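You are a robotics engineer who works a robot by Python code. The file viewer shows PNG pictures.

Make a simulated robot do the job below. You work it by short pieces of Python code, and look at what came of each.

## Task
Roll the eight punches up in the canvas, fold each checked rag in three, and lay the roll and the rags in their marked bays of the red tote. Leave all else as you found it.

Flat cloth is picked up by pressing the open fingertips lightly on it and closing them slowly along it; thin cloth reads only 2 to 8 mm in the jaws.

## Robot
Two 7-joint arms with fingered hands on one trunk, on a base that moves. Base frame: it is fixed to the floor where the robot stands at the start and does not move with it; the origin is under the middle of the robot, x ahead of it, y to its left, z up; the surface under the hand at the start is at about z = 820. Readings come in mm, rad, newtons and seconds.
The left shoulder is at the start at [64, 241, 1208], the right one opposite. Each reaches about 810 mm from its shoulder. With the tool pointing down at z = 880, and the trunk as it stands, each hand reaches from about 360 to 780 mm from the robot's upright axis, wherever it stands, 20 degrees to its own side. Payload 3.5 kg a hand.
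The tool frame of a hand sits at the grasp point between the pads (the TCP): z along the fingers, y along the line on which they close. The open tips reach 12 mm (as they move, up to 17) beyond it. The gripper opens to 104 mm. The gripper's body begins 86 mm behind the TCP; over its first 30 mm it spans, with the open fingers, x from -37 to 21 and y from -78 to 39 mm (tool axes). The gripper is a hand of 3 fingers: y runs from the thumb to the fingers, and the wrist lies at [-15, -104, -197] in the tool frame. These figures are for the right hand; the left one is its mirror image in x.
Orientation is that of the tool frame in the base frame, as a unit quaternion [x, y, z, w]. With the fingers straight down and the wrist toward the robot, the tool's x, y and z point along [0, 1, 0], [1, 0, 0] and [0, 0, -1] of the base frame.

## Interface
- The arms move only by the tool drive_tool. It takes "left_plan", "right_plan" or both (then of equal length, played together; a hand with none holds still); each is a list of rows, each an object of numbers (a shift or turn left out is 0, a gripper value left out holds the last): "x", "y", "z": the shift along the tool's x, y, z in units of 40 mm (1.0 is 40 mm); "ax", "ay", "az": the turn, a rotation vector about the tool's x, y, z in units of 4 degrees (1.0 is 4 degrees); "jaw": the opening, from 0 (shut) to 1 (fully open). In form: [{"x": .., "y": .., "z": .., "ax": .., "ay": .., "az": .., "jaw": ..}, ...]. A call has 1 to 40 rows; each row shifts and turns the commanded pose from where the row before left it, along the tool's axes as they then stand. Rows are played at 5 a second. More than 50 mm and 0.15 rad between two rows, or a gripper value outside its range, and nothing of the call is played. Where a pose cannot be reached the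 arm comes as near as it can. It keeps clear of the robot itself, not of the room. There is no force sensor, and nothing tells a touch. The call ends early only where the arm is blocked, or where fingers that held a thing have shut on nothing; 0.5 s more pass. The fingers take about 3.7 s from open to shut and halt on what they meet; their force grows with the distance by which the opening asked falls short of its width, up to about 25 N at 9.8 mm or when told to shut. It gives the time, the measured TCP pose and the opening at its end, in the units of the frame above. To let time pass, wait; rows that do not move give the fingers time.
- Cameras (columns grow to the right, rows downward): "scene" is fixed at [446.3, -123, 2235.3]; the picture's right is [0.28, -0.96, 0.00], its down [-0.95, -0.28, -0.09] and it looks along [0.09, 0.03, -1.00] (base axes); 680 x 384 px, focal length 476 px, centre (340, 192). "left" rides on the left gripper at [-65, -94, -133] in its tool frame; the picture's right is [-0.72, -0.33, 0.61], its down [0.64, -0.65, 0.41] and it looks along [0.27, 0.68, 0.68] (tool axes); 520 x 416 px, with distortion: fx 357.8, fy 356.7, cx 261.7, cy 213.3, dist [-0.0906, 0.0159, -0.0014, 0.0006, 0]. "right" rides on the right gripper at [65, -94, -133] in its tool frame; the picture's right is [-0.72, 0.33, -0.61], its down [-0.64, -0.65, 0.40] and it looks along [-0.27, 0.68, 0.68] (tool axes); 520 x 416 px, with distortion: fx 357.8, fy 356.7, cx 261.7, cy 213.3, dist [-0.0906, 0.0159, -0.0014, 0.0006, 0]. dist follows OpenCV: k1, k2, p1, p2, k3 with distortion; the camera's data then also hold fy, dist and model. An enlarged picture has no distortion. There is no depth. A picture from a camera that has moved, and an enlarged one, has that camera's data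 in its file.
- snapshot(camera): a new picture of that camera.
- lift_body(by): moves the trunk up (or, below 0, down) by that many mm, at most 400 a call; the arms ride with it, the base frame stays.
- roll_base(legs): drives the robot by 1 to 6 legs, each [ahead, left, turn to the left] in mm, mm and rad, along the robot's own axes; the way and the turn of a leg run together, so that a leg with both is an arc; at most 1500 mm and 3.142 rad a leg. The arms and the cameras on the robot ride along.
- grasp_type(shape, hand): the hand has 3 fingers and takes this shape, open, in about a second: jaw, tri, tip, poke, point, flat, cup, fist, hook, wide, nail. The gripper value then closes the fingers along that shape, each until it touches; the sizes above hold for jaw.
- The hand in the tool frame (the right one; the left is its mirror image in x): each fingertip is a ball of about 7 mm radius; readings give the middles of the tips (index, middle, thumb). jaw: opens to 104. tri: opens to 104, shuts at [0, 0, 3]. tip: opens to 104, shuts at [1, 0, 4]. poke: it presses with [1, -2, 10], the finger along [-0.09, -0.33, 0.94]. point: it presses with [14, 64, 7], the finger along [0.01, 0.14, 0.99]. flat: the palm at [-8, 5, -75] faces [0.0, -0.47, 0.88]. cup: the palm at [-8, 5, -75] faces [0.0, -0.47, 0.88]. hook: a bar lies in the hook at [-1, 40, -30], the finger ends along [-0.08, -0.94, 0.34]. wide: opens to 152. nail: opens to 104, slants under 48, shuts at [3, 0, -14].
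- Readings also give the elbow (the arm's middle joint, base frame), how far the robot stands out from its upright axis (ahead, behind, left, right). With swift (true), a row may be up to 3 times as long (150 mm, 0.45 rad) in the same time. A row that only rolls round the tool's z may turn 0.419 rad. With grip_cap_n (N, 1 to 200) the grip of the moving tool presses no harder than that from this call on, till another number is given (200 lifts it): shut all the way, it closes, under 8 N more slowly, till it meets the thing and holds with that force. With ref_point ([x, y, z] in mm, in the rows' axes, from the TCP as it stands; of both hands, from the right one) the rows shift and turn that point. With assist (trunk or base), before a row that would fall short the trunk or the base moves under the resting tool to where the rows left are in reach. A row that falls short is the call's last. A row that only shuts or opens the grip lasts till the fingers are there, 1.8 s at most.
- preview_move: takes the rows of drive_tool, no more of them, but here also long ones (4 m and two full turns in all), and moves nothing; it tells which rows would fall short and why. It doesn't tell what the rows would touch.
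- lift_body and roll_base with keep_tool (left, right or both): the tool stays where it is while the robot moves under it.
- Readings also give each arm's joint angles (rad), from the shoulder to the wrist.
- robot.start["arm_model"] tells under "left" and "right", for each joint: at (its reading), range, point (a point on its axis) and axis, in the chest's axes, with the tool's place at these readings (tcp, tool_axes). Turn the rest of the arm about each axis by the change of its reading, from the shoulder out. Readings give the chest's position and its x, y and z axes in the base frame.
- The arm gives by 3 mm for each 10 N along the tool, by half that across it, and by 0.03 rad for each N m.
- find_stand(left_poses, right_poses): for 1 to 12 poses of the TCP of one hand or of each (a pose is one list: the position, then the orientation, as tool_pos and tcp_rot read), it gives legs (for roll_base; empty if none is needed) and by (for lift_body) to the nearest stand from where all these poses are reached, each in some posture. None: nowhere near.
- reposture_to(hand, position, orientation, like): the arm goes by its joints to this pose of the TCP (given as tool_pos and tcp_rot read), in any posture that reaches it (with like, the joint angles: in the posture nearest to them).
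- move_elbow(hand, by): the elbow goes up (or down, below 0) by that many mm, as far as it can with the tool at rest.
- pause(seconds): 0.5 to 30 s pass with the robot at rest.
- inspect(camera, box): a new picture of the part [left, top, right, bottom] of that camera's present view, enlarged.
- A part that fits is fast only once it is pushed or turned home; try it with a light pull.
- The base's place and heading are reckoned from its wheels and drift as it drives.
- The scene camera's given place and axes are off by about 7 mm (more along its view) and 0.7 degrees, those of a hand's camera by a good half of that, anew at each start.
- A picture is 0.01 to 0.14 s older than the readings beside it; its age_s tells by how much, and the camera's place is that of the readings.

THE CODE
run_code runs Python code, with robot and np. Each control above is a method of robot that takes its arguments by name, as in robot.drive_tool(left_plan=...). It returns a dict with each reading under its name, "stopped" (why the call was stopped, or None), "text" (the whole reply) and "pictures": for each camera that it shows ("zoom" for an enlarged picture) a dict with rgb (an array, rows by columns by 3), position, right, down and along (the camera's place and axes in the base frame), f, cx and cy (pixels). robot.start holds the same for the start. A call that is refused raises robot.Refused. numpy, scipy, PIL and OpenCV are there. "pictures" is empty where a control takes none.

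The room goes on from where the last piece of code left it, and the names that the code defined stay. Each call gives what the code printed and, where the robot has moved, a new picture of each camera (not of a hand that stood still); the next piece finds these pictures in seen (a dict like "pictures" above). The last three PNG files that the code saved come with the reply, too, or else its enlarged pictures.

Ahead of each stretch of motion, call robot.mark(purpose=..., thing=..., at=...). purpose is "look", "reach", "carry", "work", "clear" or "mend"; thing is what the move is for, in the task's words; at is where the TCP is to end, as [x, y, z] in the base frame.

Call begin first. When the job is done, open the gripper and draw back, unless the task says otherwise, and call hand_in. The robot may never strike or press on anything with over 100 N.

Request:
begin()

```text
The code runs in /workdir/runs/start0.
time_s: 0.0
left_tool_pos: [388.4, 131.1, 947.1]
left_tcp_rot: [0.707, 0.707, 0.0, 0.0]
left_gripper_width: 103.6
left_shape: jaw
left_fingertips: [[-5.9, 58.1, 2.6], [11.5, 58.9, 4.2], [0.3, -59.3, 2.1]]
left_joint angles: [0.272, -0.072, -0.398, 2.468, -0.271, -2.009, 0.208]
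left_elbow: [135.0, 208.0, 915.0]
right_tool_pos: [402.6, -248.1, 976.1]
right_tcp_rot: [0.706, 0.708, -0.002, 0.001]
right_gripper_width: 103.6
right_shape: jaw
right_fingertips: [[6.1, 58.6, 3.2], [-11.8, 59.0, 3.9], [0.2, -58.4, 1.5]]
right_joint angles: [0.394, 0.471, -0.108, 2.503, 0.431, -2.007, 0.478]
right_elbow: [164.0, -375.0, 955.0]
trunk travel left (down, up): [-305.0, 450.0]
robot x, y, heading: [3.1, -0.7, 0.002]
stands out: [480.0, 240.0, 300.0, 440.0]
chest position: [44.5, 0.0, 1210.5]
chest axes: [[0.9923, 0.0, -0.1237], [0.0, 1.0, 0.0], [0.1237, 0.0, 0.9923]]
at 0 s; pictures: scene, right, left
```

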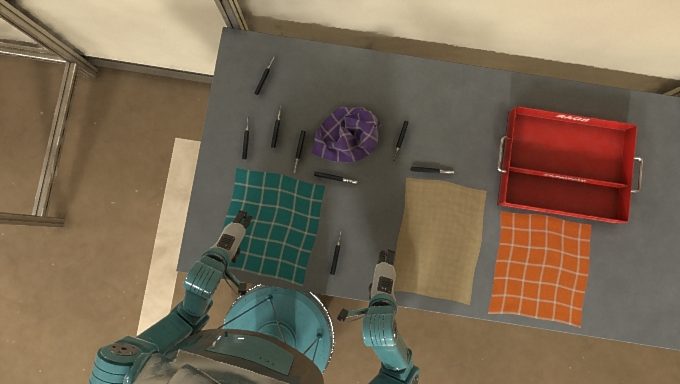

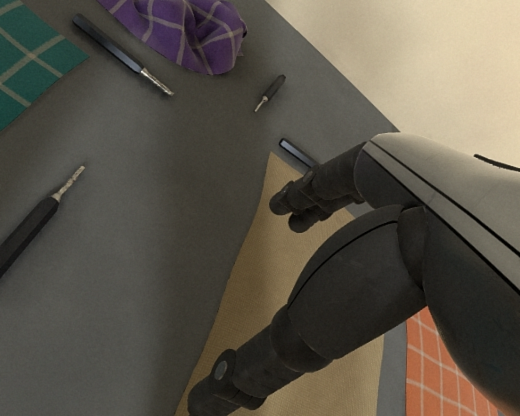

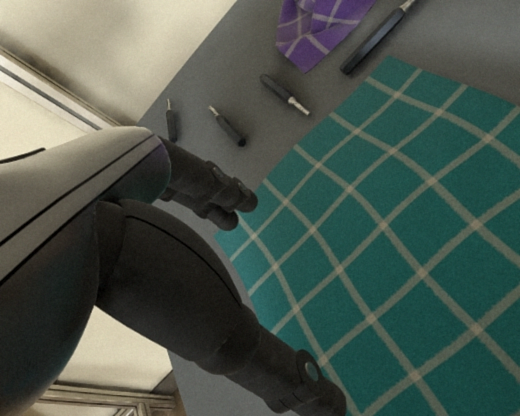

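```python
from PIL import Image
import cv2
s=robot.start
print({k:v for k,v in s.items() if k not in('pictures','text')})
for k,p in s['pictures'].items():
    print(k,{a:b for a,b in p.items() if a!='rgb'})
r=robot.inspect(camera='scene',box=[490,90,660,240])
print(r['text'])
r=robot.inspect(camera='scene',box=[220,40,460,200])
r=robot.inspect(camera='scene',box=[380,160,610,340])
```

```text
{'stopped': None, 'time_s': 0.0, 'left_tool_pos': [388.4, 131.1, 947.1], 'left_tcp_rot': [0.707, 0.707, 0.0, 0.0], 'left_gripper_width': 103.6, 'left_shape': 'jaw', 'left_fingertips': [[-5.9, 58.1, 2.6], [11.5, 58.9, 4.2], [0.3, -59.3, 2.1]], 'left_joint angles': [0.272, -0.072, -0.398, 2.468, -0.271, -2.009, 0.208], 'left_elbow': [135.0, 208.0, 915.0], 'right_tool_pos': [402.6, -248.1, 976.1], 'right_tcp_rot': [0.706, 0.708, -0.002, 0.001], 'right_gripper_width': 103.6, 'right_shape': 'jaw', 'right_fingertips': [[6.1, 58.6, 3.2], [-11.8, 59.0, 3.9], [0.2, -58.4, 1.5]], 'right_joint angles': [0.394, 0.471, -0.108, 2.503, 0.431, -2.007, 0.478], 'right_elbow': [164.0, -375.0, 955.0], 'trunk travel left (down, up)': [-305.0, 450.0], 'robot x, y, heading': [3.1, -0.7, 0.002], 'stands out': [480.0, 240.0, 300.0, 440.0], 'chest position': [44.5, 0.0, 1210.5], 'chest axes': [[0.9923, 0.0, -0.1237], [0.0, 1.0, 0.0], [0.1237, 0.0, 0.9923]], 'arm_model': {'left': {'at': [0.27279, -0.07191, -0.39759, 2.46702, -0.27122, -2.0094, 0.207], 'range': [[-1.15192, 2.96706], [-0.40143, 2.56563], [-2.56563, 2.56563], [0.03491, 2.51327], [-2.86234, 2.86234], [-2.00713, 2.00713], [-3.00197, 3.00197]], 'point': [[20.0, 173.5, 0.0], [20.0, 240.5, 0.0], [44.3, 234.0, -86.9], [126.3, 207.8, -281.8], [181.2, 181.3, -210.7], [245.6, 146.3, -36.2], [283.9, 146.3, -75.6]], 'axis': [[0.0, -1.0, 0.0], [0.963, 0.0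, 0.2694], [-0.2687, 0.0718, 0.9605], [-0.3906, -0.9196, -0.0406], [-0.34, 0.1851, -0.922], [-0.1471, -0.9788, -0.1423], [-0.6965, 0.0004, 0.7175]], 'slides': [False, False, False, False, False, False, False], 'tcp': [373.8, 131.1, -218.9], 'tool_axes': [[-0.0003, 1.0, -0.0009], [0.9922, 0.0004, 0.1244], [0.1244, -0.0008, -0.9922]]}, 'right': {'at': [0.39375, 0.47106, -0.10821, 2.5028, 0.43162, -2.00695, 0.47839], 'range': [[-1.15192, 2.96706], [-0.40143, 2.56563], [-2.56563, 2.56563], [0.03491, 2.51327], [-2.86234, 2.86234], [-2.00713, 2.00713], [-3.00197, 3.00197]], 'point': [[20.0, -173.5, 0.0], [20.0, -240.5, 0.0], [50.9, -281.6, -74.5], [150.0, -374.6, -238.5], [202.8, -342.6, -168.2], [256.6, -262.8, -5.2], [294.8, -262.9, -44.7]], 'axis': [[0.0, -1.0, 0.0], [-0.9235, 0.0, -0.3836], [0.3419, -0.4538, -0.8229], [-0.0734, -0.8859, 0.458], [0.2842, 0.4216, 0.8611], [0.3333, -0.8855, 0.3236], [0.6947, -0.0014, -0.7193]], 'slides': [False, False, False, False, False, False, False], 'tcp': [384.3, -248.2, -188.3], 'tool_axes': [[-0.0024, 1.0, -0.0042], [0.9925, 0.0029, 0.1219], [0.122, -0.0039, -0.9925]]}}}
scene {'position': array([ 446.3, -123. , 2235.3]), 'right': array([ 0.284 , -0.9588,  0.    ]), 'down': array([-0.9545, -0.2827, -0.0947]), 'along': array([ 0.0908,  0.0269, -0.9955]), 'f': 475.7, 'cx': 340.0, 'cy': 192.0, 'age_s': 0.035}
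right {'position': array([ 307.9, -182.8, 1109.1]), 'right': array([ 0.3276, -0.7167,  0.6157]), 'down': array([-0.6529, -0.6427, -0.4007]), 'along': array([ 0.6829, -0.2707, -0.6784]), 'f': 357.8, 'cx': 261.7, 'cy': 213.3, 'fy': 356.7, 'dist': array([-0.0906,  0.0159, -0.0014,  0.0006,  0.    ]), 'model': 'radial', 'age_s': 0.034}
left {'position': array([ 295.2,   66.1, 1079.4]), 'right': array([-0.3269, -0.7191, -0.6132]), 'down': array([-0.6512,  0.6416, -0.4052]), 'along': array([ 0.6848,  0.2669, -0.678 ]), 'f': 357.8, 'cx': 261.7, 'cy': 213.3, 'fy': 356.7, 'dist': array([-0.0906,  0.0159, -0.0014,  0.0006,  0.    ]), 'model': 'radial', 'age_s': 0.043}
2.56 times; it has an f, cx and cy of its own
at 0 s; pictures: 002_zoom.png, 003_zoom.png, 004_zoom.png
```

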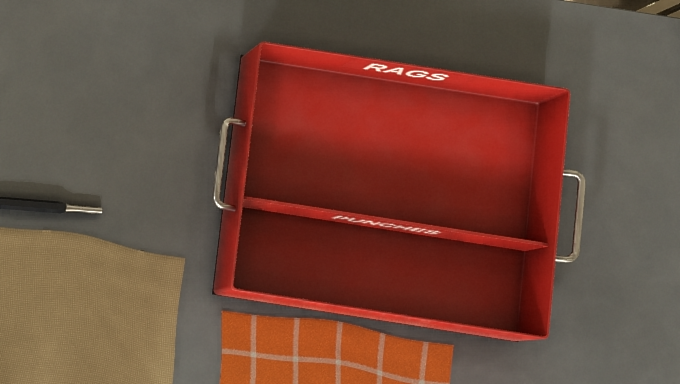

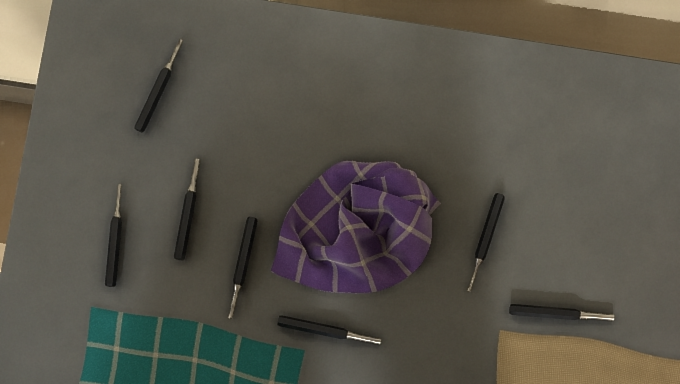

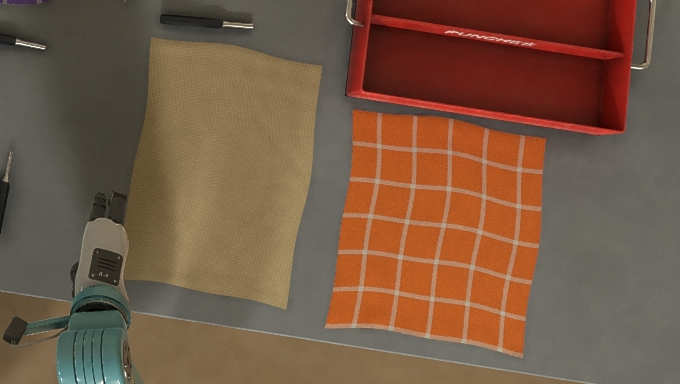

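```python
import numpy as np, cv2
from PIL import Image, ImageDraw
from scipy.spatial.transform import Rotation as Rot
np.set_printoptions(precision=1,suppress=True,linewidth=160)
def ray(p,u,v):
    fx=p['f']; fy=p.get('fy',fx)
    x=(u-p['cx'])/fx; y=(v-p['cy'])/fy
    if 'dist' in p and p['dist'] is not None:
        K=np.array([[fx,0,p['cx']],[0,fy,p['cy']],[0,0,1.]])
        x,y=cv2.undistortPoints(np.array([[[u,v]]],float),K,np.array(p['dist'],float))[0,0]
    d=x*np.array(p['right'])+y*np.array(p['down'])+np.array(p['along'])
    return d/np.linalg.norm(d)
def bp(p,u,v,z=820.):
    d=ray(p,u,v); o=np.array(p['position'],float)
    return o+d*(z-o[2])/d[2]
def proj(p,P):
    P=np.atleast_2d(np.array(P,float))-np.array(p['position'])
    c=np.stack([P@np.array(p['right']),P@np.array(p['down']),P@np.array(p['along'])],1)
    x=c[:,0]/c[:,2]; y=c[:,1]/c[:,2]
    bad=(c[:,2]<=1)|(x*x+y*y>1.8)
    if 'dist' in p and p['dist'] is not None:
        k1,k2,p1,p2,k3=p['dist']; r2=x*x+y*y
        rad=1+k1*r2+k2*r2**2+k3*r2**3
        x,y=x*rad+2*p1*x*y+p2*(r2+2*x*x), y*rad+p1*(r2+2*y*y)+2*p2*x*y
    uv=np.stack([x*p['f']+p['cx'],y*p.get('fy',p['f'])+p['cy']],1)
    uv[bad]=-1e4
    return uv
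def ortho(p,x0,x1,y0,y1,z=820.,s=1.0,grid=50,name=None,gain=1.0):
    # image: up=+x, left=+y ; s px per mm
    H=int((x1-x0)*s); W=int((y1-y0)*s)
    X=x1-(np.arange(H)+.5)/s; Y=y1-(np.arange(W)+.5)/s
    XX,YY=np.meshgrid(X,Y,indexing='ij')
    uv=proj(p,np.stack([XX.ravel(),YY.ravel(),np.full(XX.size,z)],1)).astype(np.float32)
    im=cv2.remap(np.ascontiguousarray(p['rgb']),uv[:,0].reshape(H,W),uv[:,1].reshape(H,W),cv2.INTER_CUBIC)
    im=np.clip(im*gain,0,255).astype(np.uint8)
    I=Image.fromarray(im)
    if grid:
        d=ImageDraw.Draw(I,'RGBA')
        for x in range(int(np.ceil(x0/grid))*grid,int(x1),grid):
            d.line([(0,(x1-x)*s),(W,(x1-x)*s)],fill=(255,255,0,70)); d.text((2,(x1-x)*s),str(x),fill=(255,255,0,255))
        for y in range(int(np.ceil(y0/grid))*grid,int(y1),grid):
            d.line([((y1-y)*s,0),((y1-y)*s,H)],fill=(255,255,0,70)); d.text(((y1-y)*s+2,2),str(y),fill=(255,255,0,255))
    if name: I.save(name)
    return I
def zoom(cam,box):
    return robot.inspect(camera=cam,box=[int(b) for b in box])['pictures']['zoom']
def scene_ortho(x0,x1,y0,y1,z=820.,s=1.0,grid=50,name=None,gain=1.0):
    sc=robot.start['pictures']['scene']
    uv=proj(sc,[[x0,y0,z],[x0,y1,z],[x1,y0,z],[x1,y1,z]])
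    b=[max(0,uv[:,0].min()-2),max(0,uv[:,1].min()-2),min(680,uv[:,0].max()+2),min(384,uv[:,1].max()+2)]
    p=zoom('scene',b)
    return ortho(p,x0,x1,y0,y1,z,s,grid,name,gain),p
sc=robot.start['pictures']['scene']
I=ortho(sc,100,1200,-1200,500,s=0.8,grid=100,name='a.png')
scene_ortho(250,1000,-300,400,s=1.5,name='b.png',gain=1.3)
scene_ortho(250,1000,-1000,-200,s=1.5,name='c.png',gain=1.3)
```

```text
at 0 s; pictures: a.png, b.png, c.png
```

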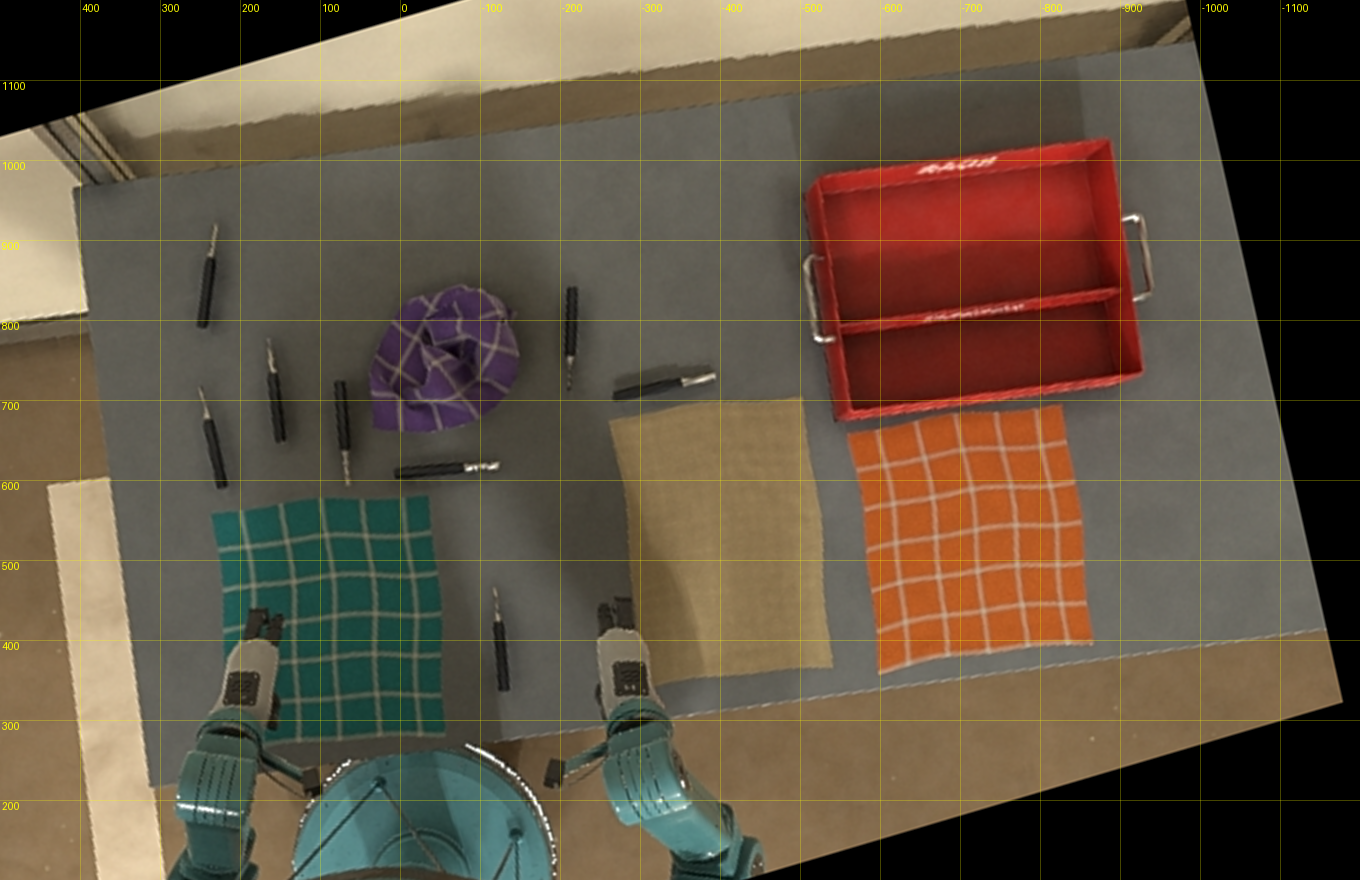

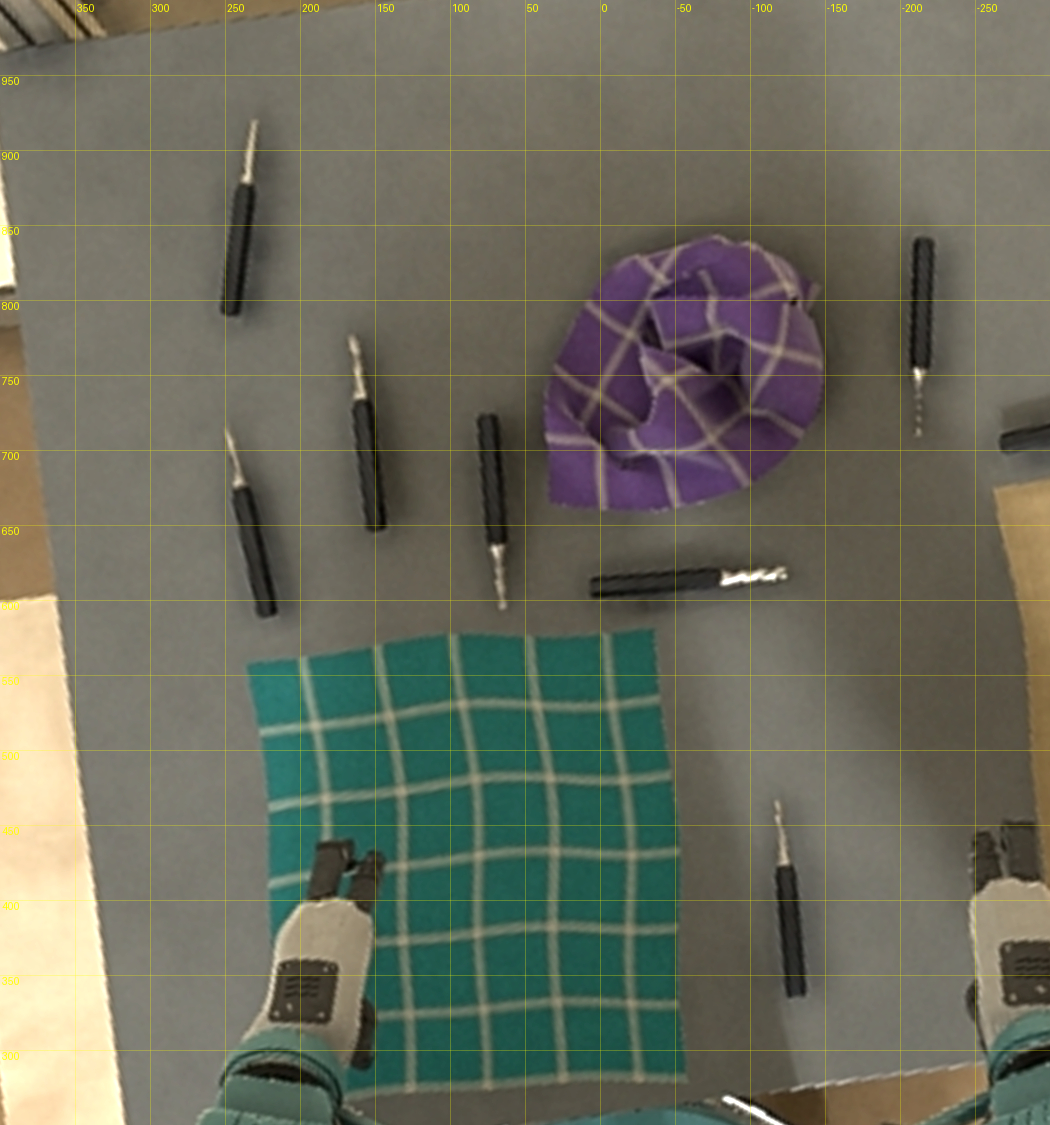

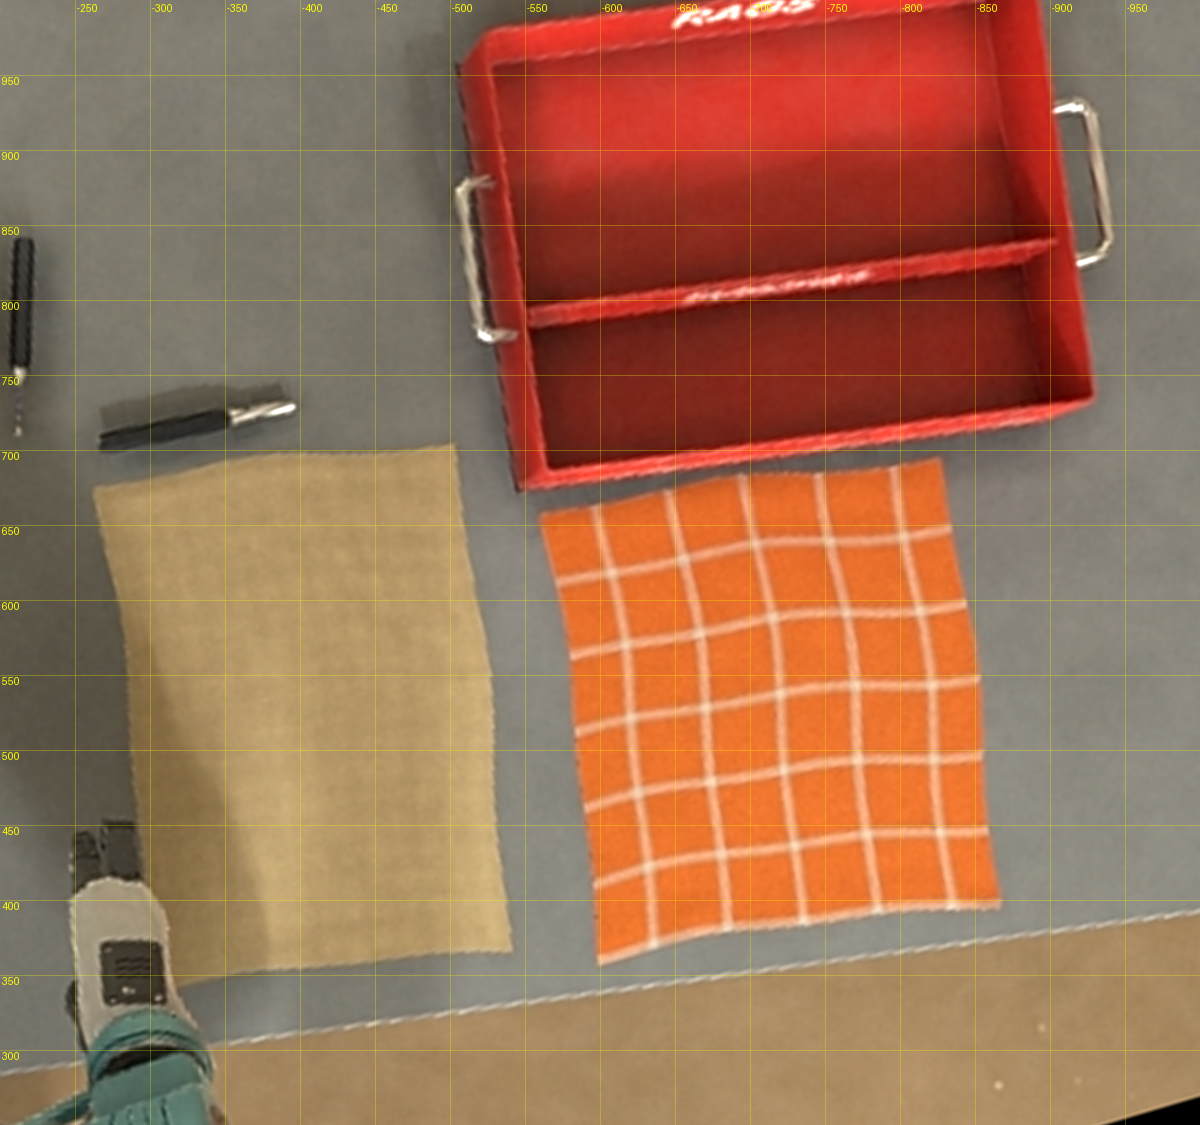

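```python
import time, os
print(os.cpu_count())
a=zoom('right',[50,0,200,120]); b=zoom('right',[0,150,150,290]); c=zoom('scene',[300,95,400,175])
```

```text
2
at 0 s; pictures: 007_zoom.png, 008_zoom.png, 009_zoom.png
```

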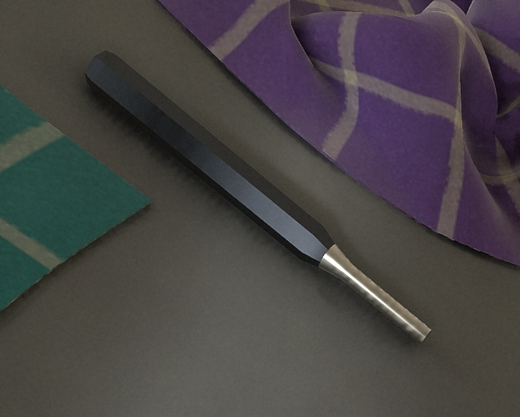

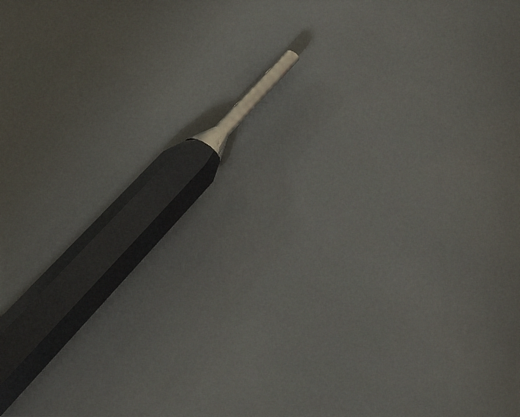

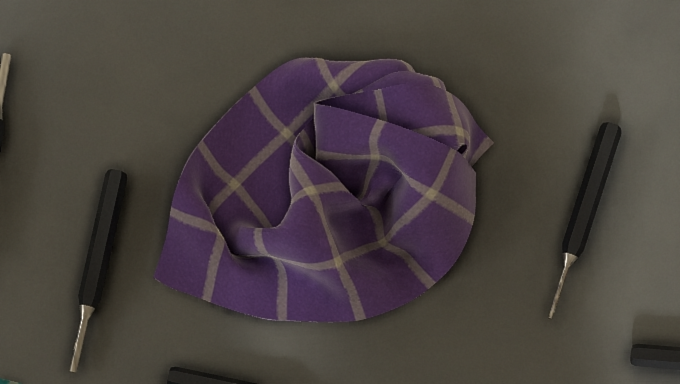

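```python
d=zoom('left',[150,0,430,200]); e=zoom('scene',[160,220,440,384]); f=zoom('left',[0,250,220,416])
```

```text
at 0 s; pictures: 010_zoom.png, 011_zoom.png, 012_zoom.png
```

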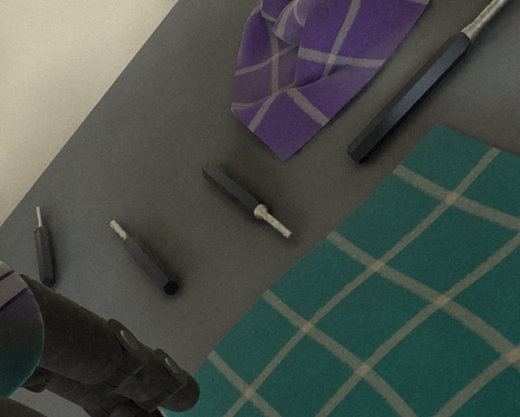

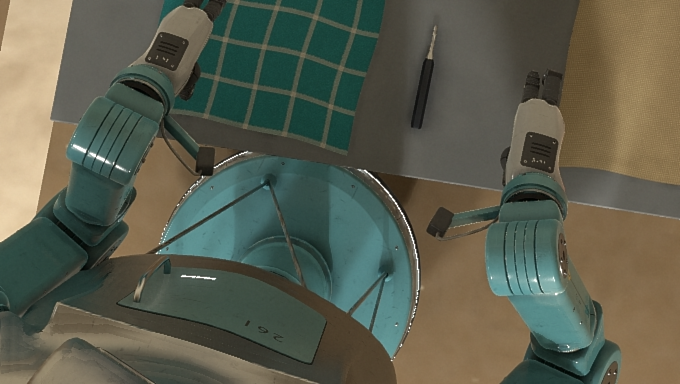

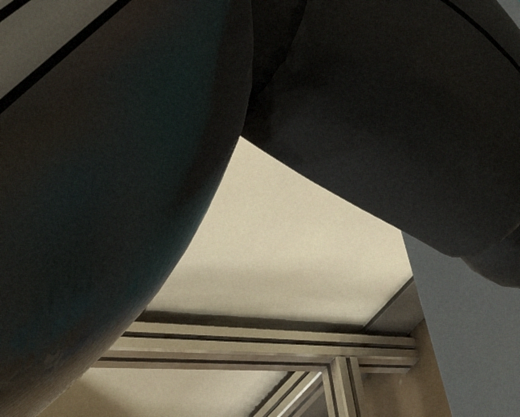

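```python
P0=robot.start['pictures']
zl=zoom('left',[200,0,520,256]); zr=zoom('right',[0,0,320,256])
ortho(zl,300,950,-300,300,s=1.5,name='a.png',gain=1.5)
ortho(zr,300,950,-400,200,s=1.5,name='b.png',gain=1.5)
def tri(obs):
    A=np.zeros((3,3));B=np.zeros(3)
    for p,u,v in obs:
        dd=ray(p,u,v);M=np.eye(3)-np.outer(dd,dd);A+=M;B+=M@np.array(p['position'])
    X=np.linalg.solve(A,B)
    return X,[round(float(np.linalg.norm(np.cross(X-np.array(p['position']),ray(p,u,v)))),1) for p,u,v in obs]
print(tri([(a,151,203),(d,436,124)]), bp(a,151,203),bp(d,436,124))
```

```text
(array([614.5, -40.7, 811.2]), [2.9, 2.9]) [601.5 -46.3 820. ] [608.3 -37.6 820. ]
at 0 s; pictures: a.png, b.png
```

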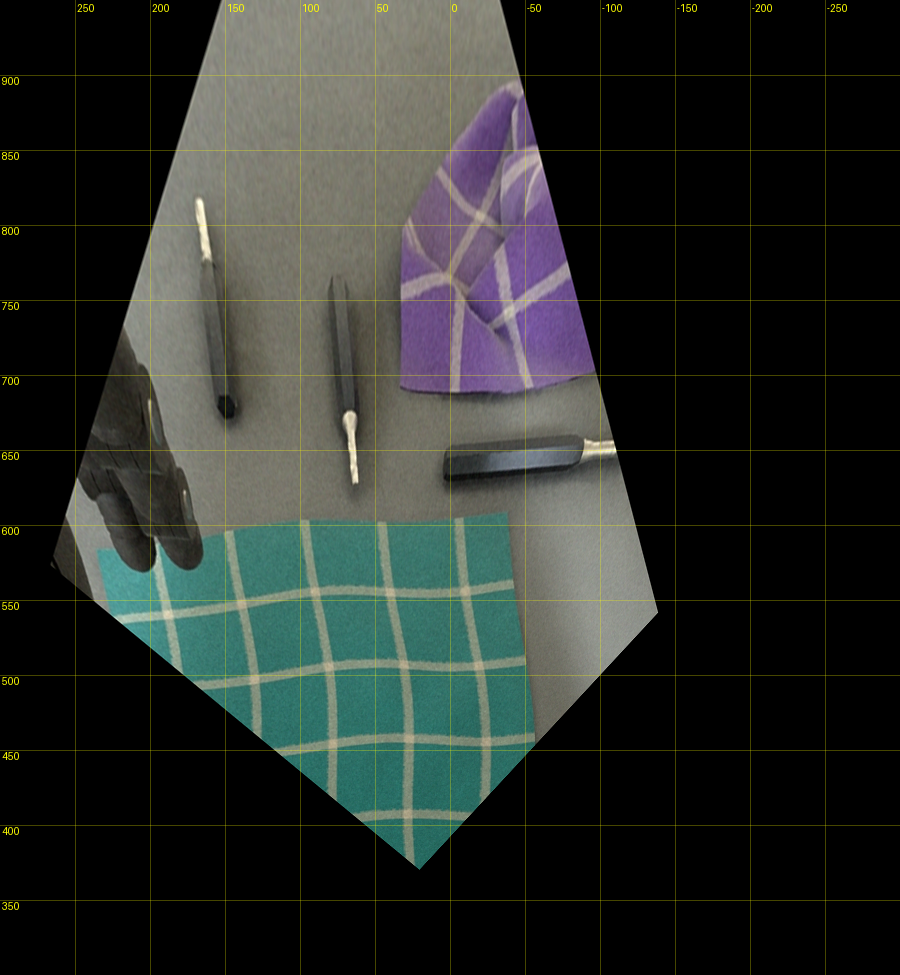

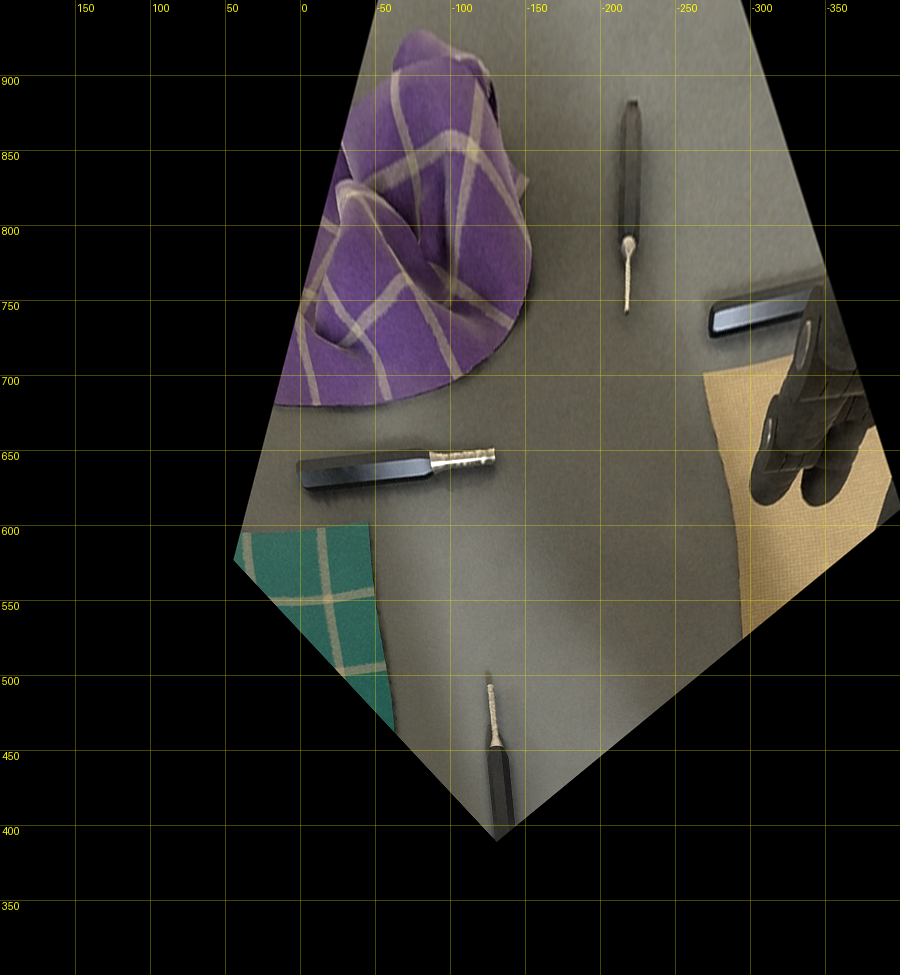

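```python
def pose(r,h):
    return np.array(r[h+'_tool_pos'],float), Rot.from_quat(r[h+'_tcp_rot'])
def tipsw(r,h):
    p,R=pose(r,h); return p+R.apply(np.array(r[h+'_fingertips'],float))
def overlay(p,pts,rad=7,name=None,gain=1.0,up=2):
    I=Image.fromarray(np.clip(p['rgb']*gain,0,255).astype(np.uint8)); I=I.resize((I.width*up,I.height*up),Image.BICUBIC); dr=ImageDraw.Draw(I)
    for P in pts:
        v=np.array(P)-np.array(p['position']); v/=np.linalg.norm(v)
        e1=np.cross(v,[0.3,0.2,1]); e1/=np.linalg.norm(e1); e2=np.cross(v,e1)
        t=np.linspace(0,2*np.pi,40)
        uv=proj(p,P+rad*(np.outer(np.cos(t),e1)+np.outer(np.sin(t),e2)))
        dr.line([tuple((q+.5)*up) for q in uv],fill=(0,255,0))
    if name: I.save(name)
    return I
zrt=zoom('right',[160,160,400,416]); zlt=zoom('left',[140,160,380,416])
overlay(zrt,tipsw(s,'right'),name='a.png',gain=2.0); overlay(zlt,tipsw(s,'left'),name='b.png',gain=2.0)
zs=zoom('scene',[200,190,420,310])
overlay(zs,list(tipsw(s,'right'))+list(tipsw(s,'left'))+[P0['left']['position'],P0['right']['position']],name='c.png',gain=1.5)
print(zrt['rgb'].shape,{k:v for k,v in zrt.items() if k!='rgb'})
```

```text
(417, 520, 3) {'position': array([ 307.9, -182.8, 1109.1]), 'right': array([ 0.3, -0.7,  0.6]), 'down': array([-0.7, -0.6, -0.4]), 'along': array([ 0.7, -0.3, -0.7]), 'f': 559.1, 'cx': 229.7, 'cy': 84.6, 'age_s': 0.034}
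at 0 s; pictures: a.png, b.png, c.png
```

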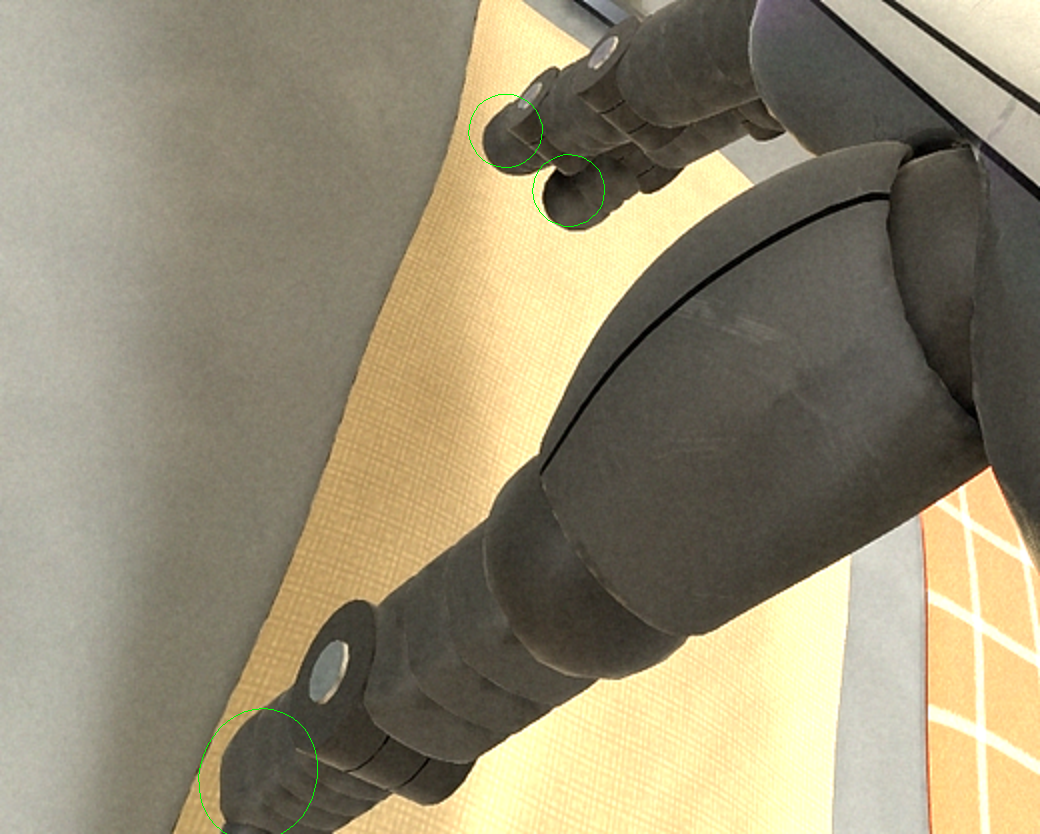

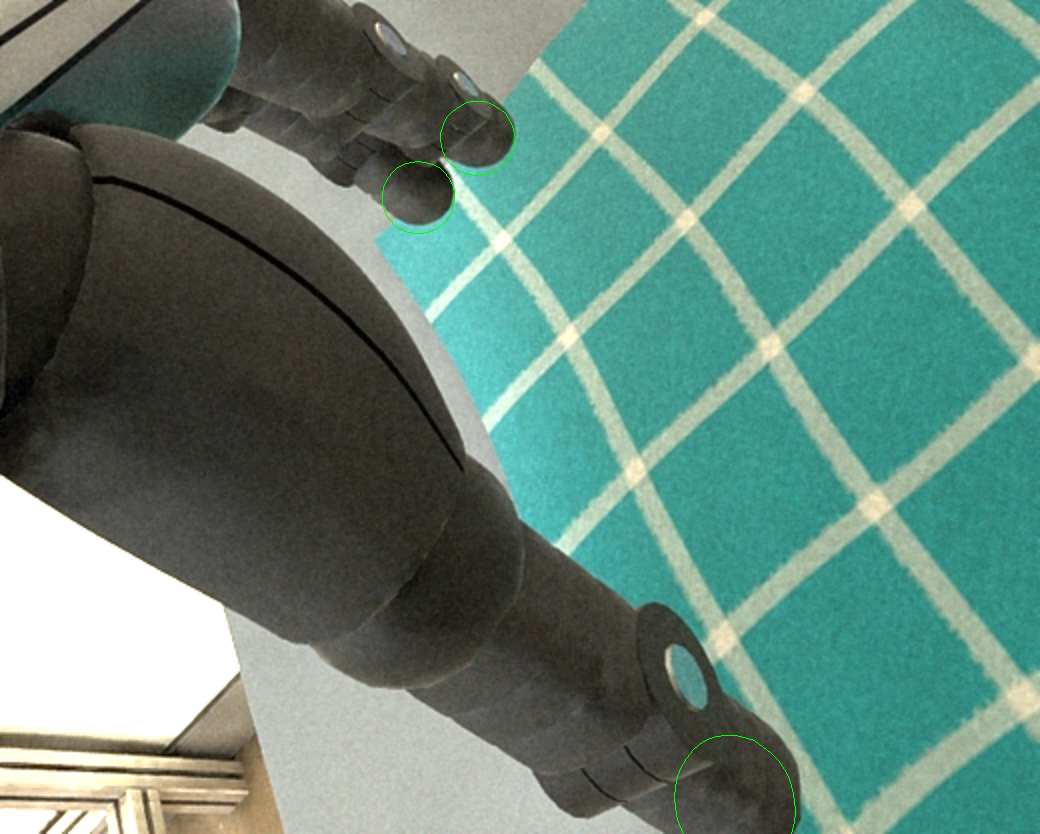

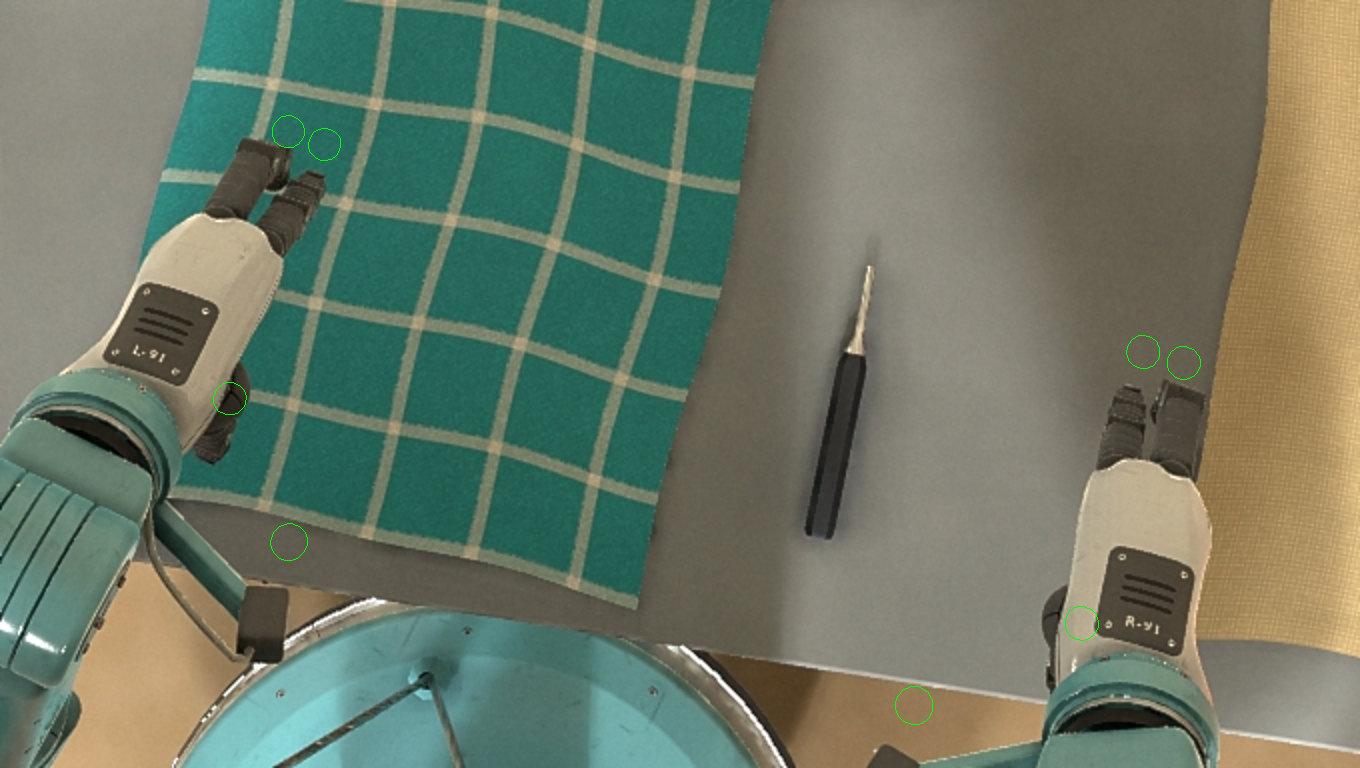

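```python
from scipy.optimize import least_squares
CAL={'scene':np.zeros(6),'left':np.zeros(6),'right':np.zeros(6)}
def corr(p,cam,c=None):
    c=CAL[cam] if c is None else c
    M=np.stack([p['right'],p['down'],p['along']],1).astype(float)
    U,_,Vt=np.linalg.svd(M); M=U@Vt
    q=dict(p); q['position']=np.array(p['position'])+M@c[:3]
    M2=M@Rot.from_rotvec(np.radians(c[3:])).as_matrix()
    q['right'],q['down'],q['along']=M2.T
    return q
OBS=[]  # (landmark, cam, picture-meta, u, v, sigma_px)
LM={}   # name: dict(h=height over table or None (free), X0)
FIX=[]  # (cam, meta, u,v, X, sigma)
def meta(p): return {k:v for k,v in p.items() if k!='rgb'}
def addo(name,cam,p,X,h=1.0,sig_mm=1.0):
    uv=proj(p,X)[0]; dist=np.linalg.norm(np.array(X)-p['position'])
    OBS.append((name,cam,meta(p),uv[0],uv[1],sig_mm*p['f']/dist))
    LM.setdefault(name,dict(h=h,X0=np.array(X,float)))
S_={'gc':(654,629),'g11':(611,706),'g12':(538,706),'g13':(462,705),'g14':(390,716),'g15':(316,725),'g21':(621,778),'g22':(548,777),'g23':(475,779),'g24':(401,791),'g31':(628,853),'g32':(554,851),'g33':(479,854),'g42':(555,927),'t3':(352,336),'t4':(502,608),'t5':(787,573),'t6':(919,436),'t8':(777,800),'cc':(994,488),'pc':(820,286)}
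L_={'gc':(507,512),'g11':(465,588),'g12':(390,592),'g13':(315,592),'g14':(241,604),'g15':(167,614),'g21':(479,663),'g22':(404,664),'g23':(329,666),'g24':(254,679),'g31':(485,739),'g32':(409,738),'g33':(333,741),'g42':(408,815),'t3':(199,199),'t4':(355,483)}
R_={'gc':(368,522),'g11':(328,598),'g21':(341,672),'t5':(494,456),'t6':(627,313),'t8':(490,684),'cc':(703,373),'pc':(529,179)}
for D,cam,x1,y1 in((S_,'scene',1000,400),(L_,'left',950,300),(R_,'right',950,200)):
    for n,(c_,r_) in D.items():
        addo(n,cam,P0[cam],[x1-r_/1.5,y1-c_/1.5,820],h=6. if n[0]=='t' else 1.5,sig_mm=1.5 if n[0] in'tp' else 0.7)
pr,Rr=pose(s,'right'); pl,Rl=pose(s,'left')
tr=pr+Rr.apply([[6,58.6,3],[-11.5,58.9,4],[0,-59,2]]); tl=pl+Rl.apply([[-6,58.6,3],[11.5,58.9,4],[0,-59,2]])
for X,uv in zip(tr[:2],[(515,141),(576,197)]): FIX.append(('right',meta(zrt),uv[0]/2-.5,uv[1]/2-.5,X,1.5))
for X,uv in zip(tl[:2],[(482,134),(421,193)]): FIX.append(('left',meta(zlt),uv[0]/2-.5,uv[1]/2-.5,X,1.5))
u=proj(zrt,tipsw(s,'right')[2])[0]; FIX.append(('right',meta(zrt),u[0]+7.5,u[1]+1,tr[2],4))
u=proj(zlt,tipsw(s,'left')[2])[0]; FIX.append(('left',meta(zlt),u[0]+4.5,u[1]-5,tl[2],4))
ZT=820.; ZT_prior=(820.,5.)
def BA(verbose=True):
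    global ZT
    names=list(LM); idx={n:i for i,n in enumerate(names)}
    x0=np.concatenate([CAL['scene'],CAL['left'],CAL['right'],[ZT]]+[LM[n].get('X',LM[n]['X0']) for n in names])
    def res(x):
        C={'scene':x[:6],'left':x[6:12],'right':x[12:18]}; zt=x[18]; X=x[19:].reshape(-1,3); out=[]
        out+=list(x[:6]/[6,6,10,.5,.5,.5])+list(x[6:12]/[2.5,2.5,4,.3,.3,.3])+list(x[12:18]/[2.5,2.5,4,.3,.3,.3])+[(zt-ZT_prior[0])/ZT_prior[1]]
        cache={}
        for n,cam,m,u,v,sg in OBS:
            k=(cam,tuple(m['position']),m['f'],m['cx'],m['cy'])
            if k not in cache: cache[k]=corr(m,cam,C[cam])
            out+=list((proj(cache[k],X[idx[n]])[0]-[u,v])/sg)
        for cam,m,u,v,P,sg in FIX: out+=list((proj(corr(m,cam,C[cam]),P)[0]-[u,v])/sg)
        for n in names:
            if LM[n]['h'] is not None: out.append((X[idx[n],2]-zt-LM[n]['h'])/0.5)
        return np.array(out)
    o=least_squares(res,x0,loss='soft_l1')
    x=o.x; CAL['scene'],CAL['left'],CAL['right']=x[:6],x[6:12],x[12:18]; ZT=x[18]
    for n in names: LM[n]['X']=x[19+3*idx[n]:22+3*idx[n]]
    cov=np.linalg.inv(o.jac.T@o.jac)
    if verbose:
        print({k:np.round(v,2).tolist() for k,v in CAL.items()},'ZT',round(ZT,1),'+-',round(np.sqrt(cov[18,18]),1),'rms',np.sqrt(np.mean(o.fun**2)).round(2))
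BA()
for n in('gc','t3','t4','t5','t6','t8','cc'): print(n,LM[n]['X'])
```

```text
{'scene': [2.73, -2.86, -7.03, 0.86, 0.25, -0.44], 'left': [-0.88, 0.43, 0.44, -0.11, 0.11, 0.22], 'right': [-0.28, -1.32, -5.21, 0.18, -0.42, 0.81]} ZT 818.7 +- 2.2 rms 0.56
gc [606.4 -36.8 820.2]
t3 [801.6 165.8 824.8]
t4 [619.3  64.3 824.8]
t5 [ 644.  -124.8  824.8]
t6 [ 736.8 -213.4  824.8]
t8 [ 492.  -120.5  824.7]
cc [ 702.8 -264.6  820.2]
at 0 s; pictures: none, as the robot has not moved
```

```python
def scene_ortho(x0,x1,y0,y1,z=None,s=1.0,grid=50,name=None,gain=1.0):
    z=ZT+1 if z is None else z
    scc=corr(meta(P0['scene']),'scene')
    uv=proj(scc,[[x0,y0,z],[x0,y1,z],[x1,y0,z],[x1,y1,z]])
    b=[max(0,uv[:,0].min()-2),max(0,uv[:,1].min()-2),min(680,uv[:,0].max()+3),min(384,uv[:,1].max()+3)]
    p=corr(zoom('scene',b),'scene')
    return ortho(p,x0,x1,y0,y1,z,s,grid,name,gain),p
def find_punch(p,c,half=80,z=None,sc_=3,thr=None,ret=False):
    z=ZT+6 if z is None else z
    I=np.array(ortho(p,c[0]-half,c[0]+half,c[1]-half,c[1]+half,z,sc_,0)).astype(float)
    g=cv2.GaussianBlur(I.mean(2),(0,0),1.5); bg=np.median(g[g>5])
    m=((g<(bg*0.68 if thr is None else thr))&(I.max(2)-I.min(2)<25)&(g>2)).astype(np.uint8)
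    n,lab,st,cen=cv2.connectedComponentsWithStats(m)
    k=min([i for i in range(1,n) if st[i,4]>300*sc_**2],key=lambda i:np.linalg.norm(cen[i]-half*sc_))
    rr,cc=np.nonzero(lab==k); P=np.stack([c[0]+half-(rr+.5)/sc_,c[1]+half-(cc+.5)/sc_],1)
    mu=P.mean(0); w,V=np.linalg.eigh(np.cov((P-mu).T)); ax=V[:,1]
    return mu,np.degrees(np.arctan2(ax[1],ax[0]))%180,np.sqrt(12*w[::-1])
guess={1:(860,240),2:(660,230),3:(715,153),4:(705,70),5:(638,-38),6:(822,-213),7:(738,-307),8:(404,-126)}
PU={}
for k,g in guess.items():
    I,p=scene_ortho(g[0]-85,g[0]+85,g[1]-85,g[1]+85)
    PU[k]=find_punch(p,g); print(k,PU[k])
scene_ortho(250,1050,-1000,-200,s=1.5,name='c.png',gain=1.3)
scene_ortho(250,1000,-300,400,s=1.5,name='b.png',gain=1.3)
```

```text
1 (array([863.3, 238.8]), np.float64(172.30557483505902), array([105.3,  19.7]))
2 (array([660., 227.]), np.float64(11.728227839754283), array([98.8, 20.3]))
3 (array([718.1, 150. ]), np.float64(6.584031921417676), array([105.8,  20.8]))
4 (array([700.6,  67.3]), np.float64(5.472789032609398), array([95.8, 22.5]))
5 (array([636.3, -41.7]), np.float64(98.80023258211934), array([100.1,  20.9]))
6 (array([ 820.8, -215.1]), np.float64(178.45971062310534), array([94. , 18.1]))
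7 (array([ 743., -321.]), np.float64(102.8149992750933), array([107.6,  24.7]))
8 (array([ 405.9, -130.8]), np.float64(6.227390136928506), array([92.4, 15.1]))
at 0 s; pictures: c.png, b.png
```

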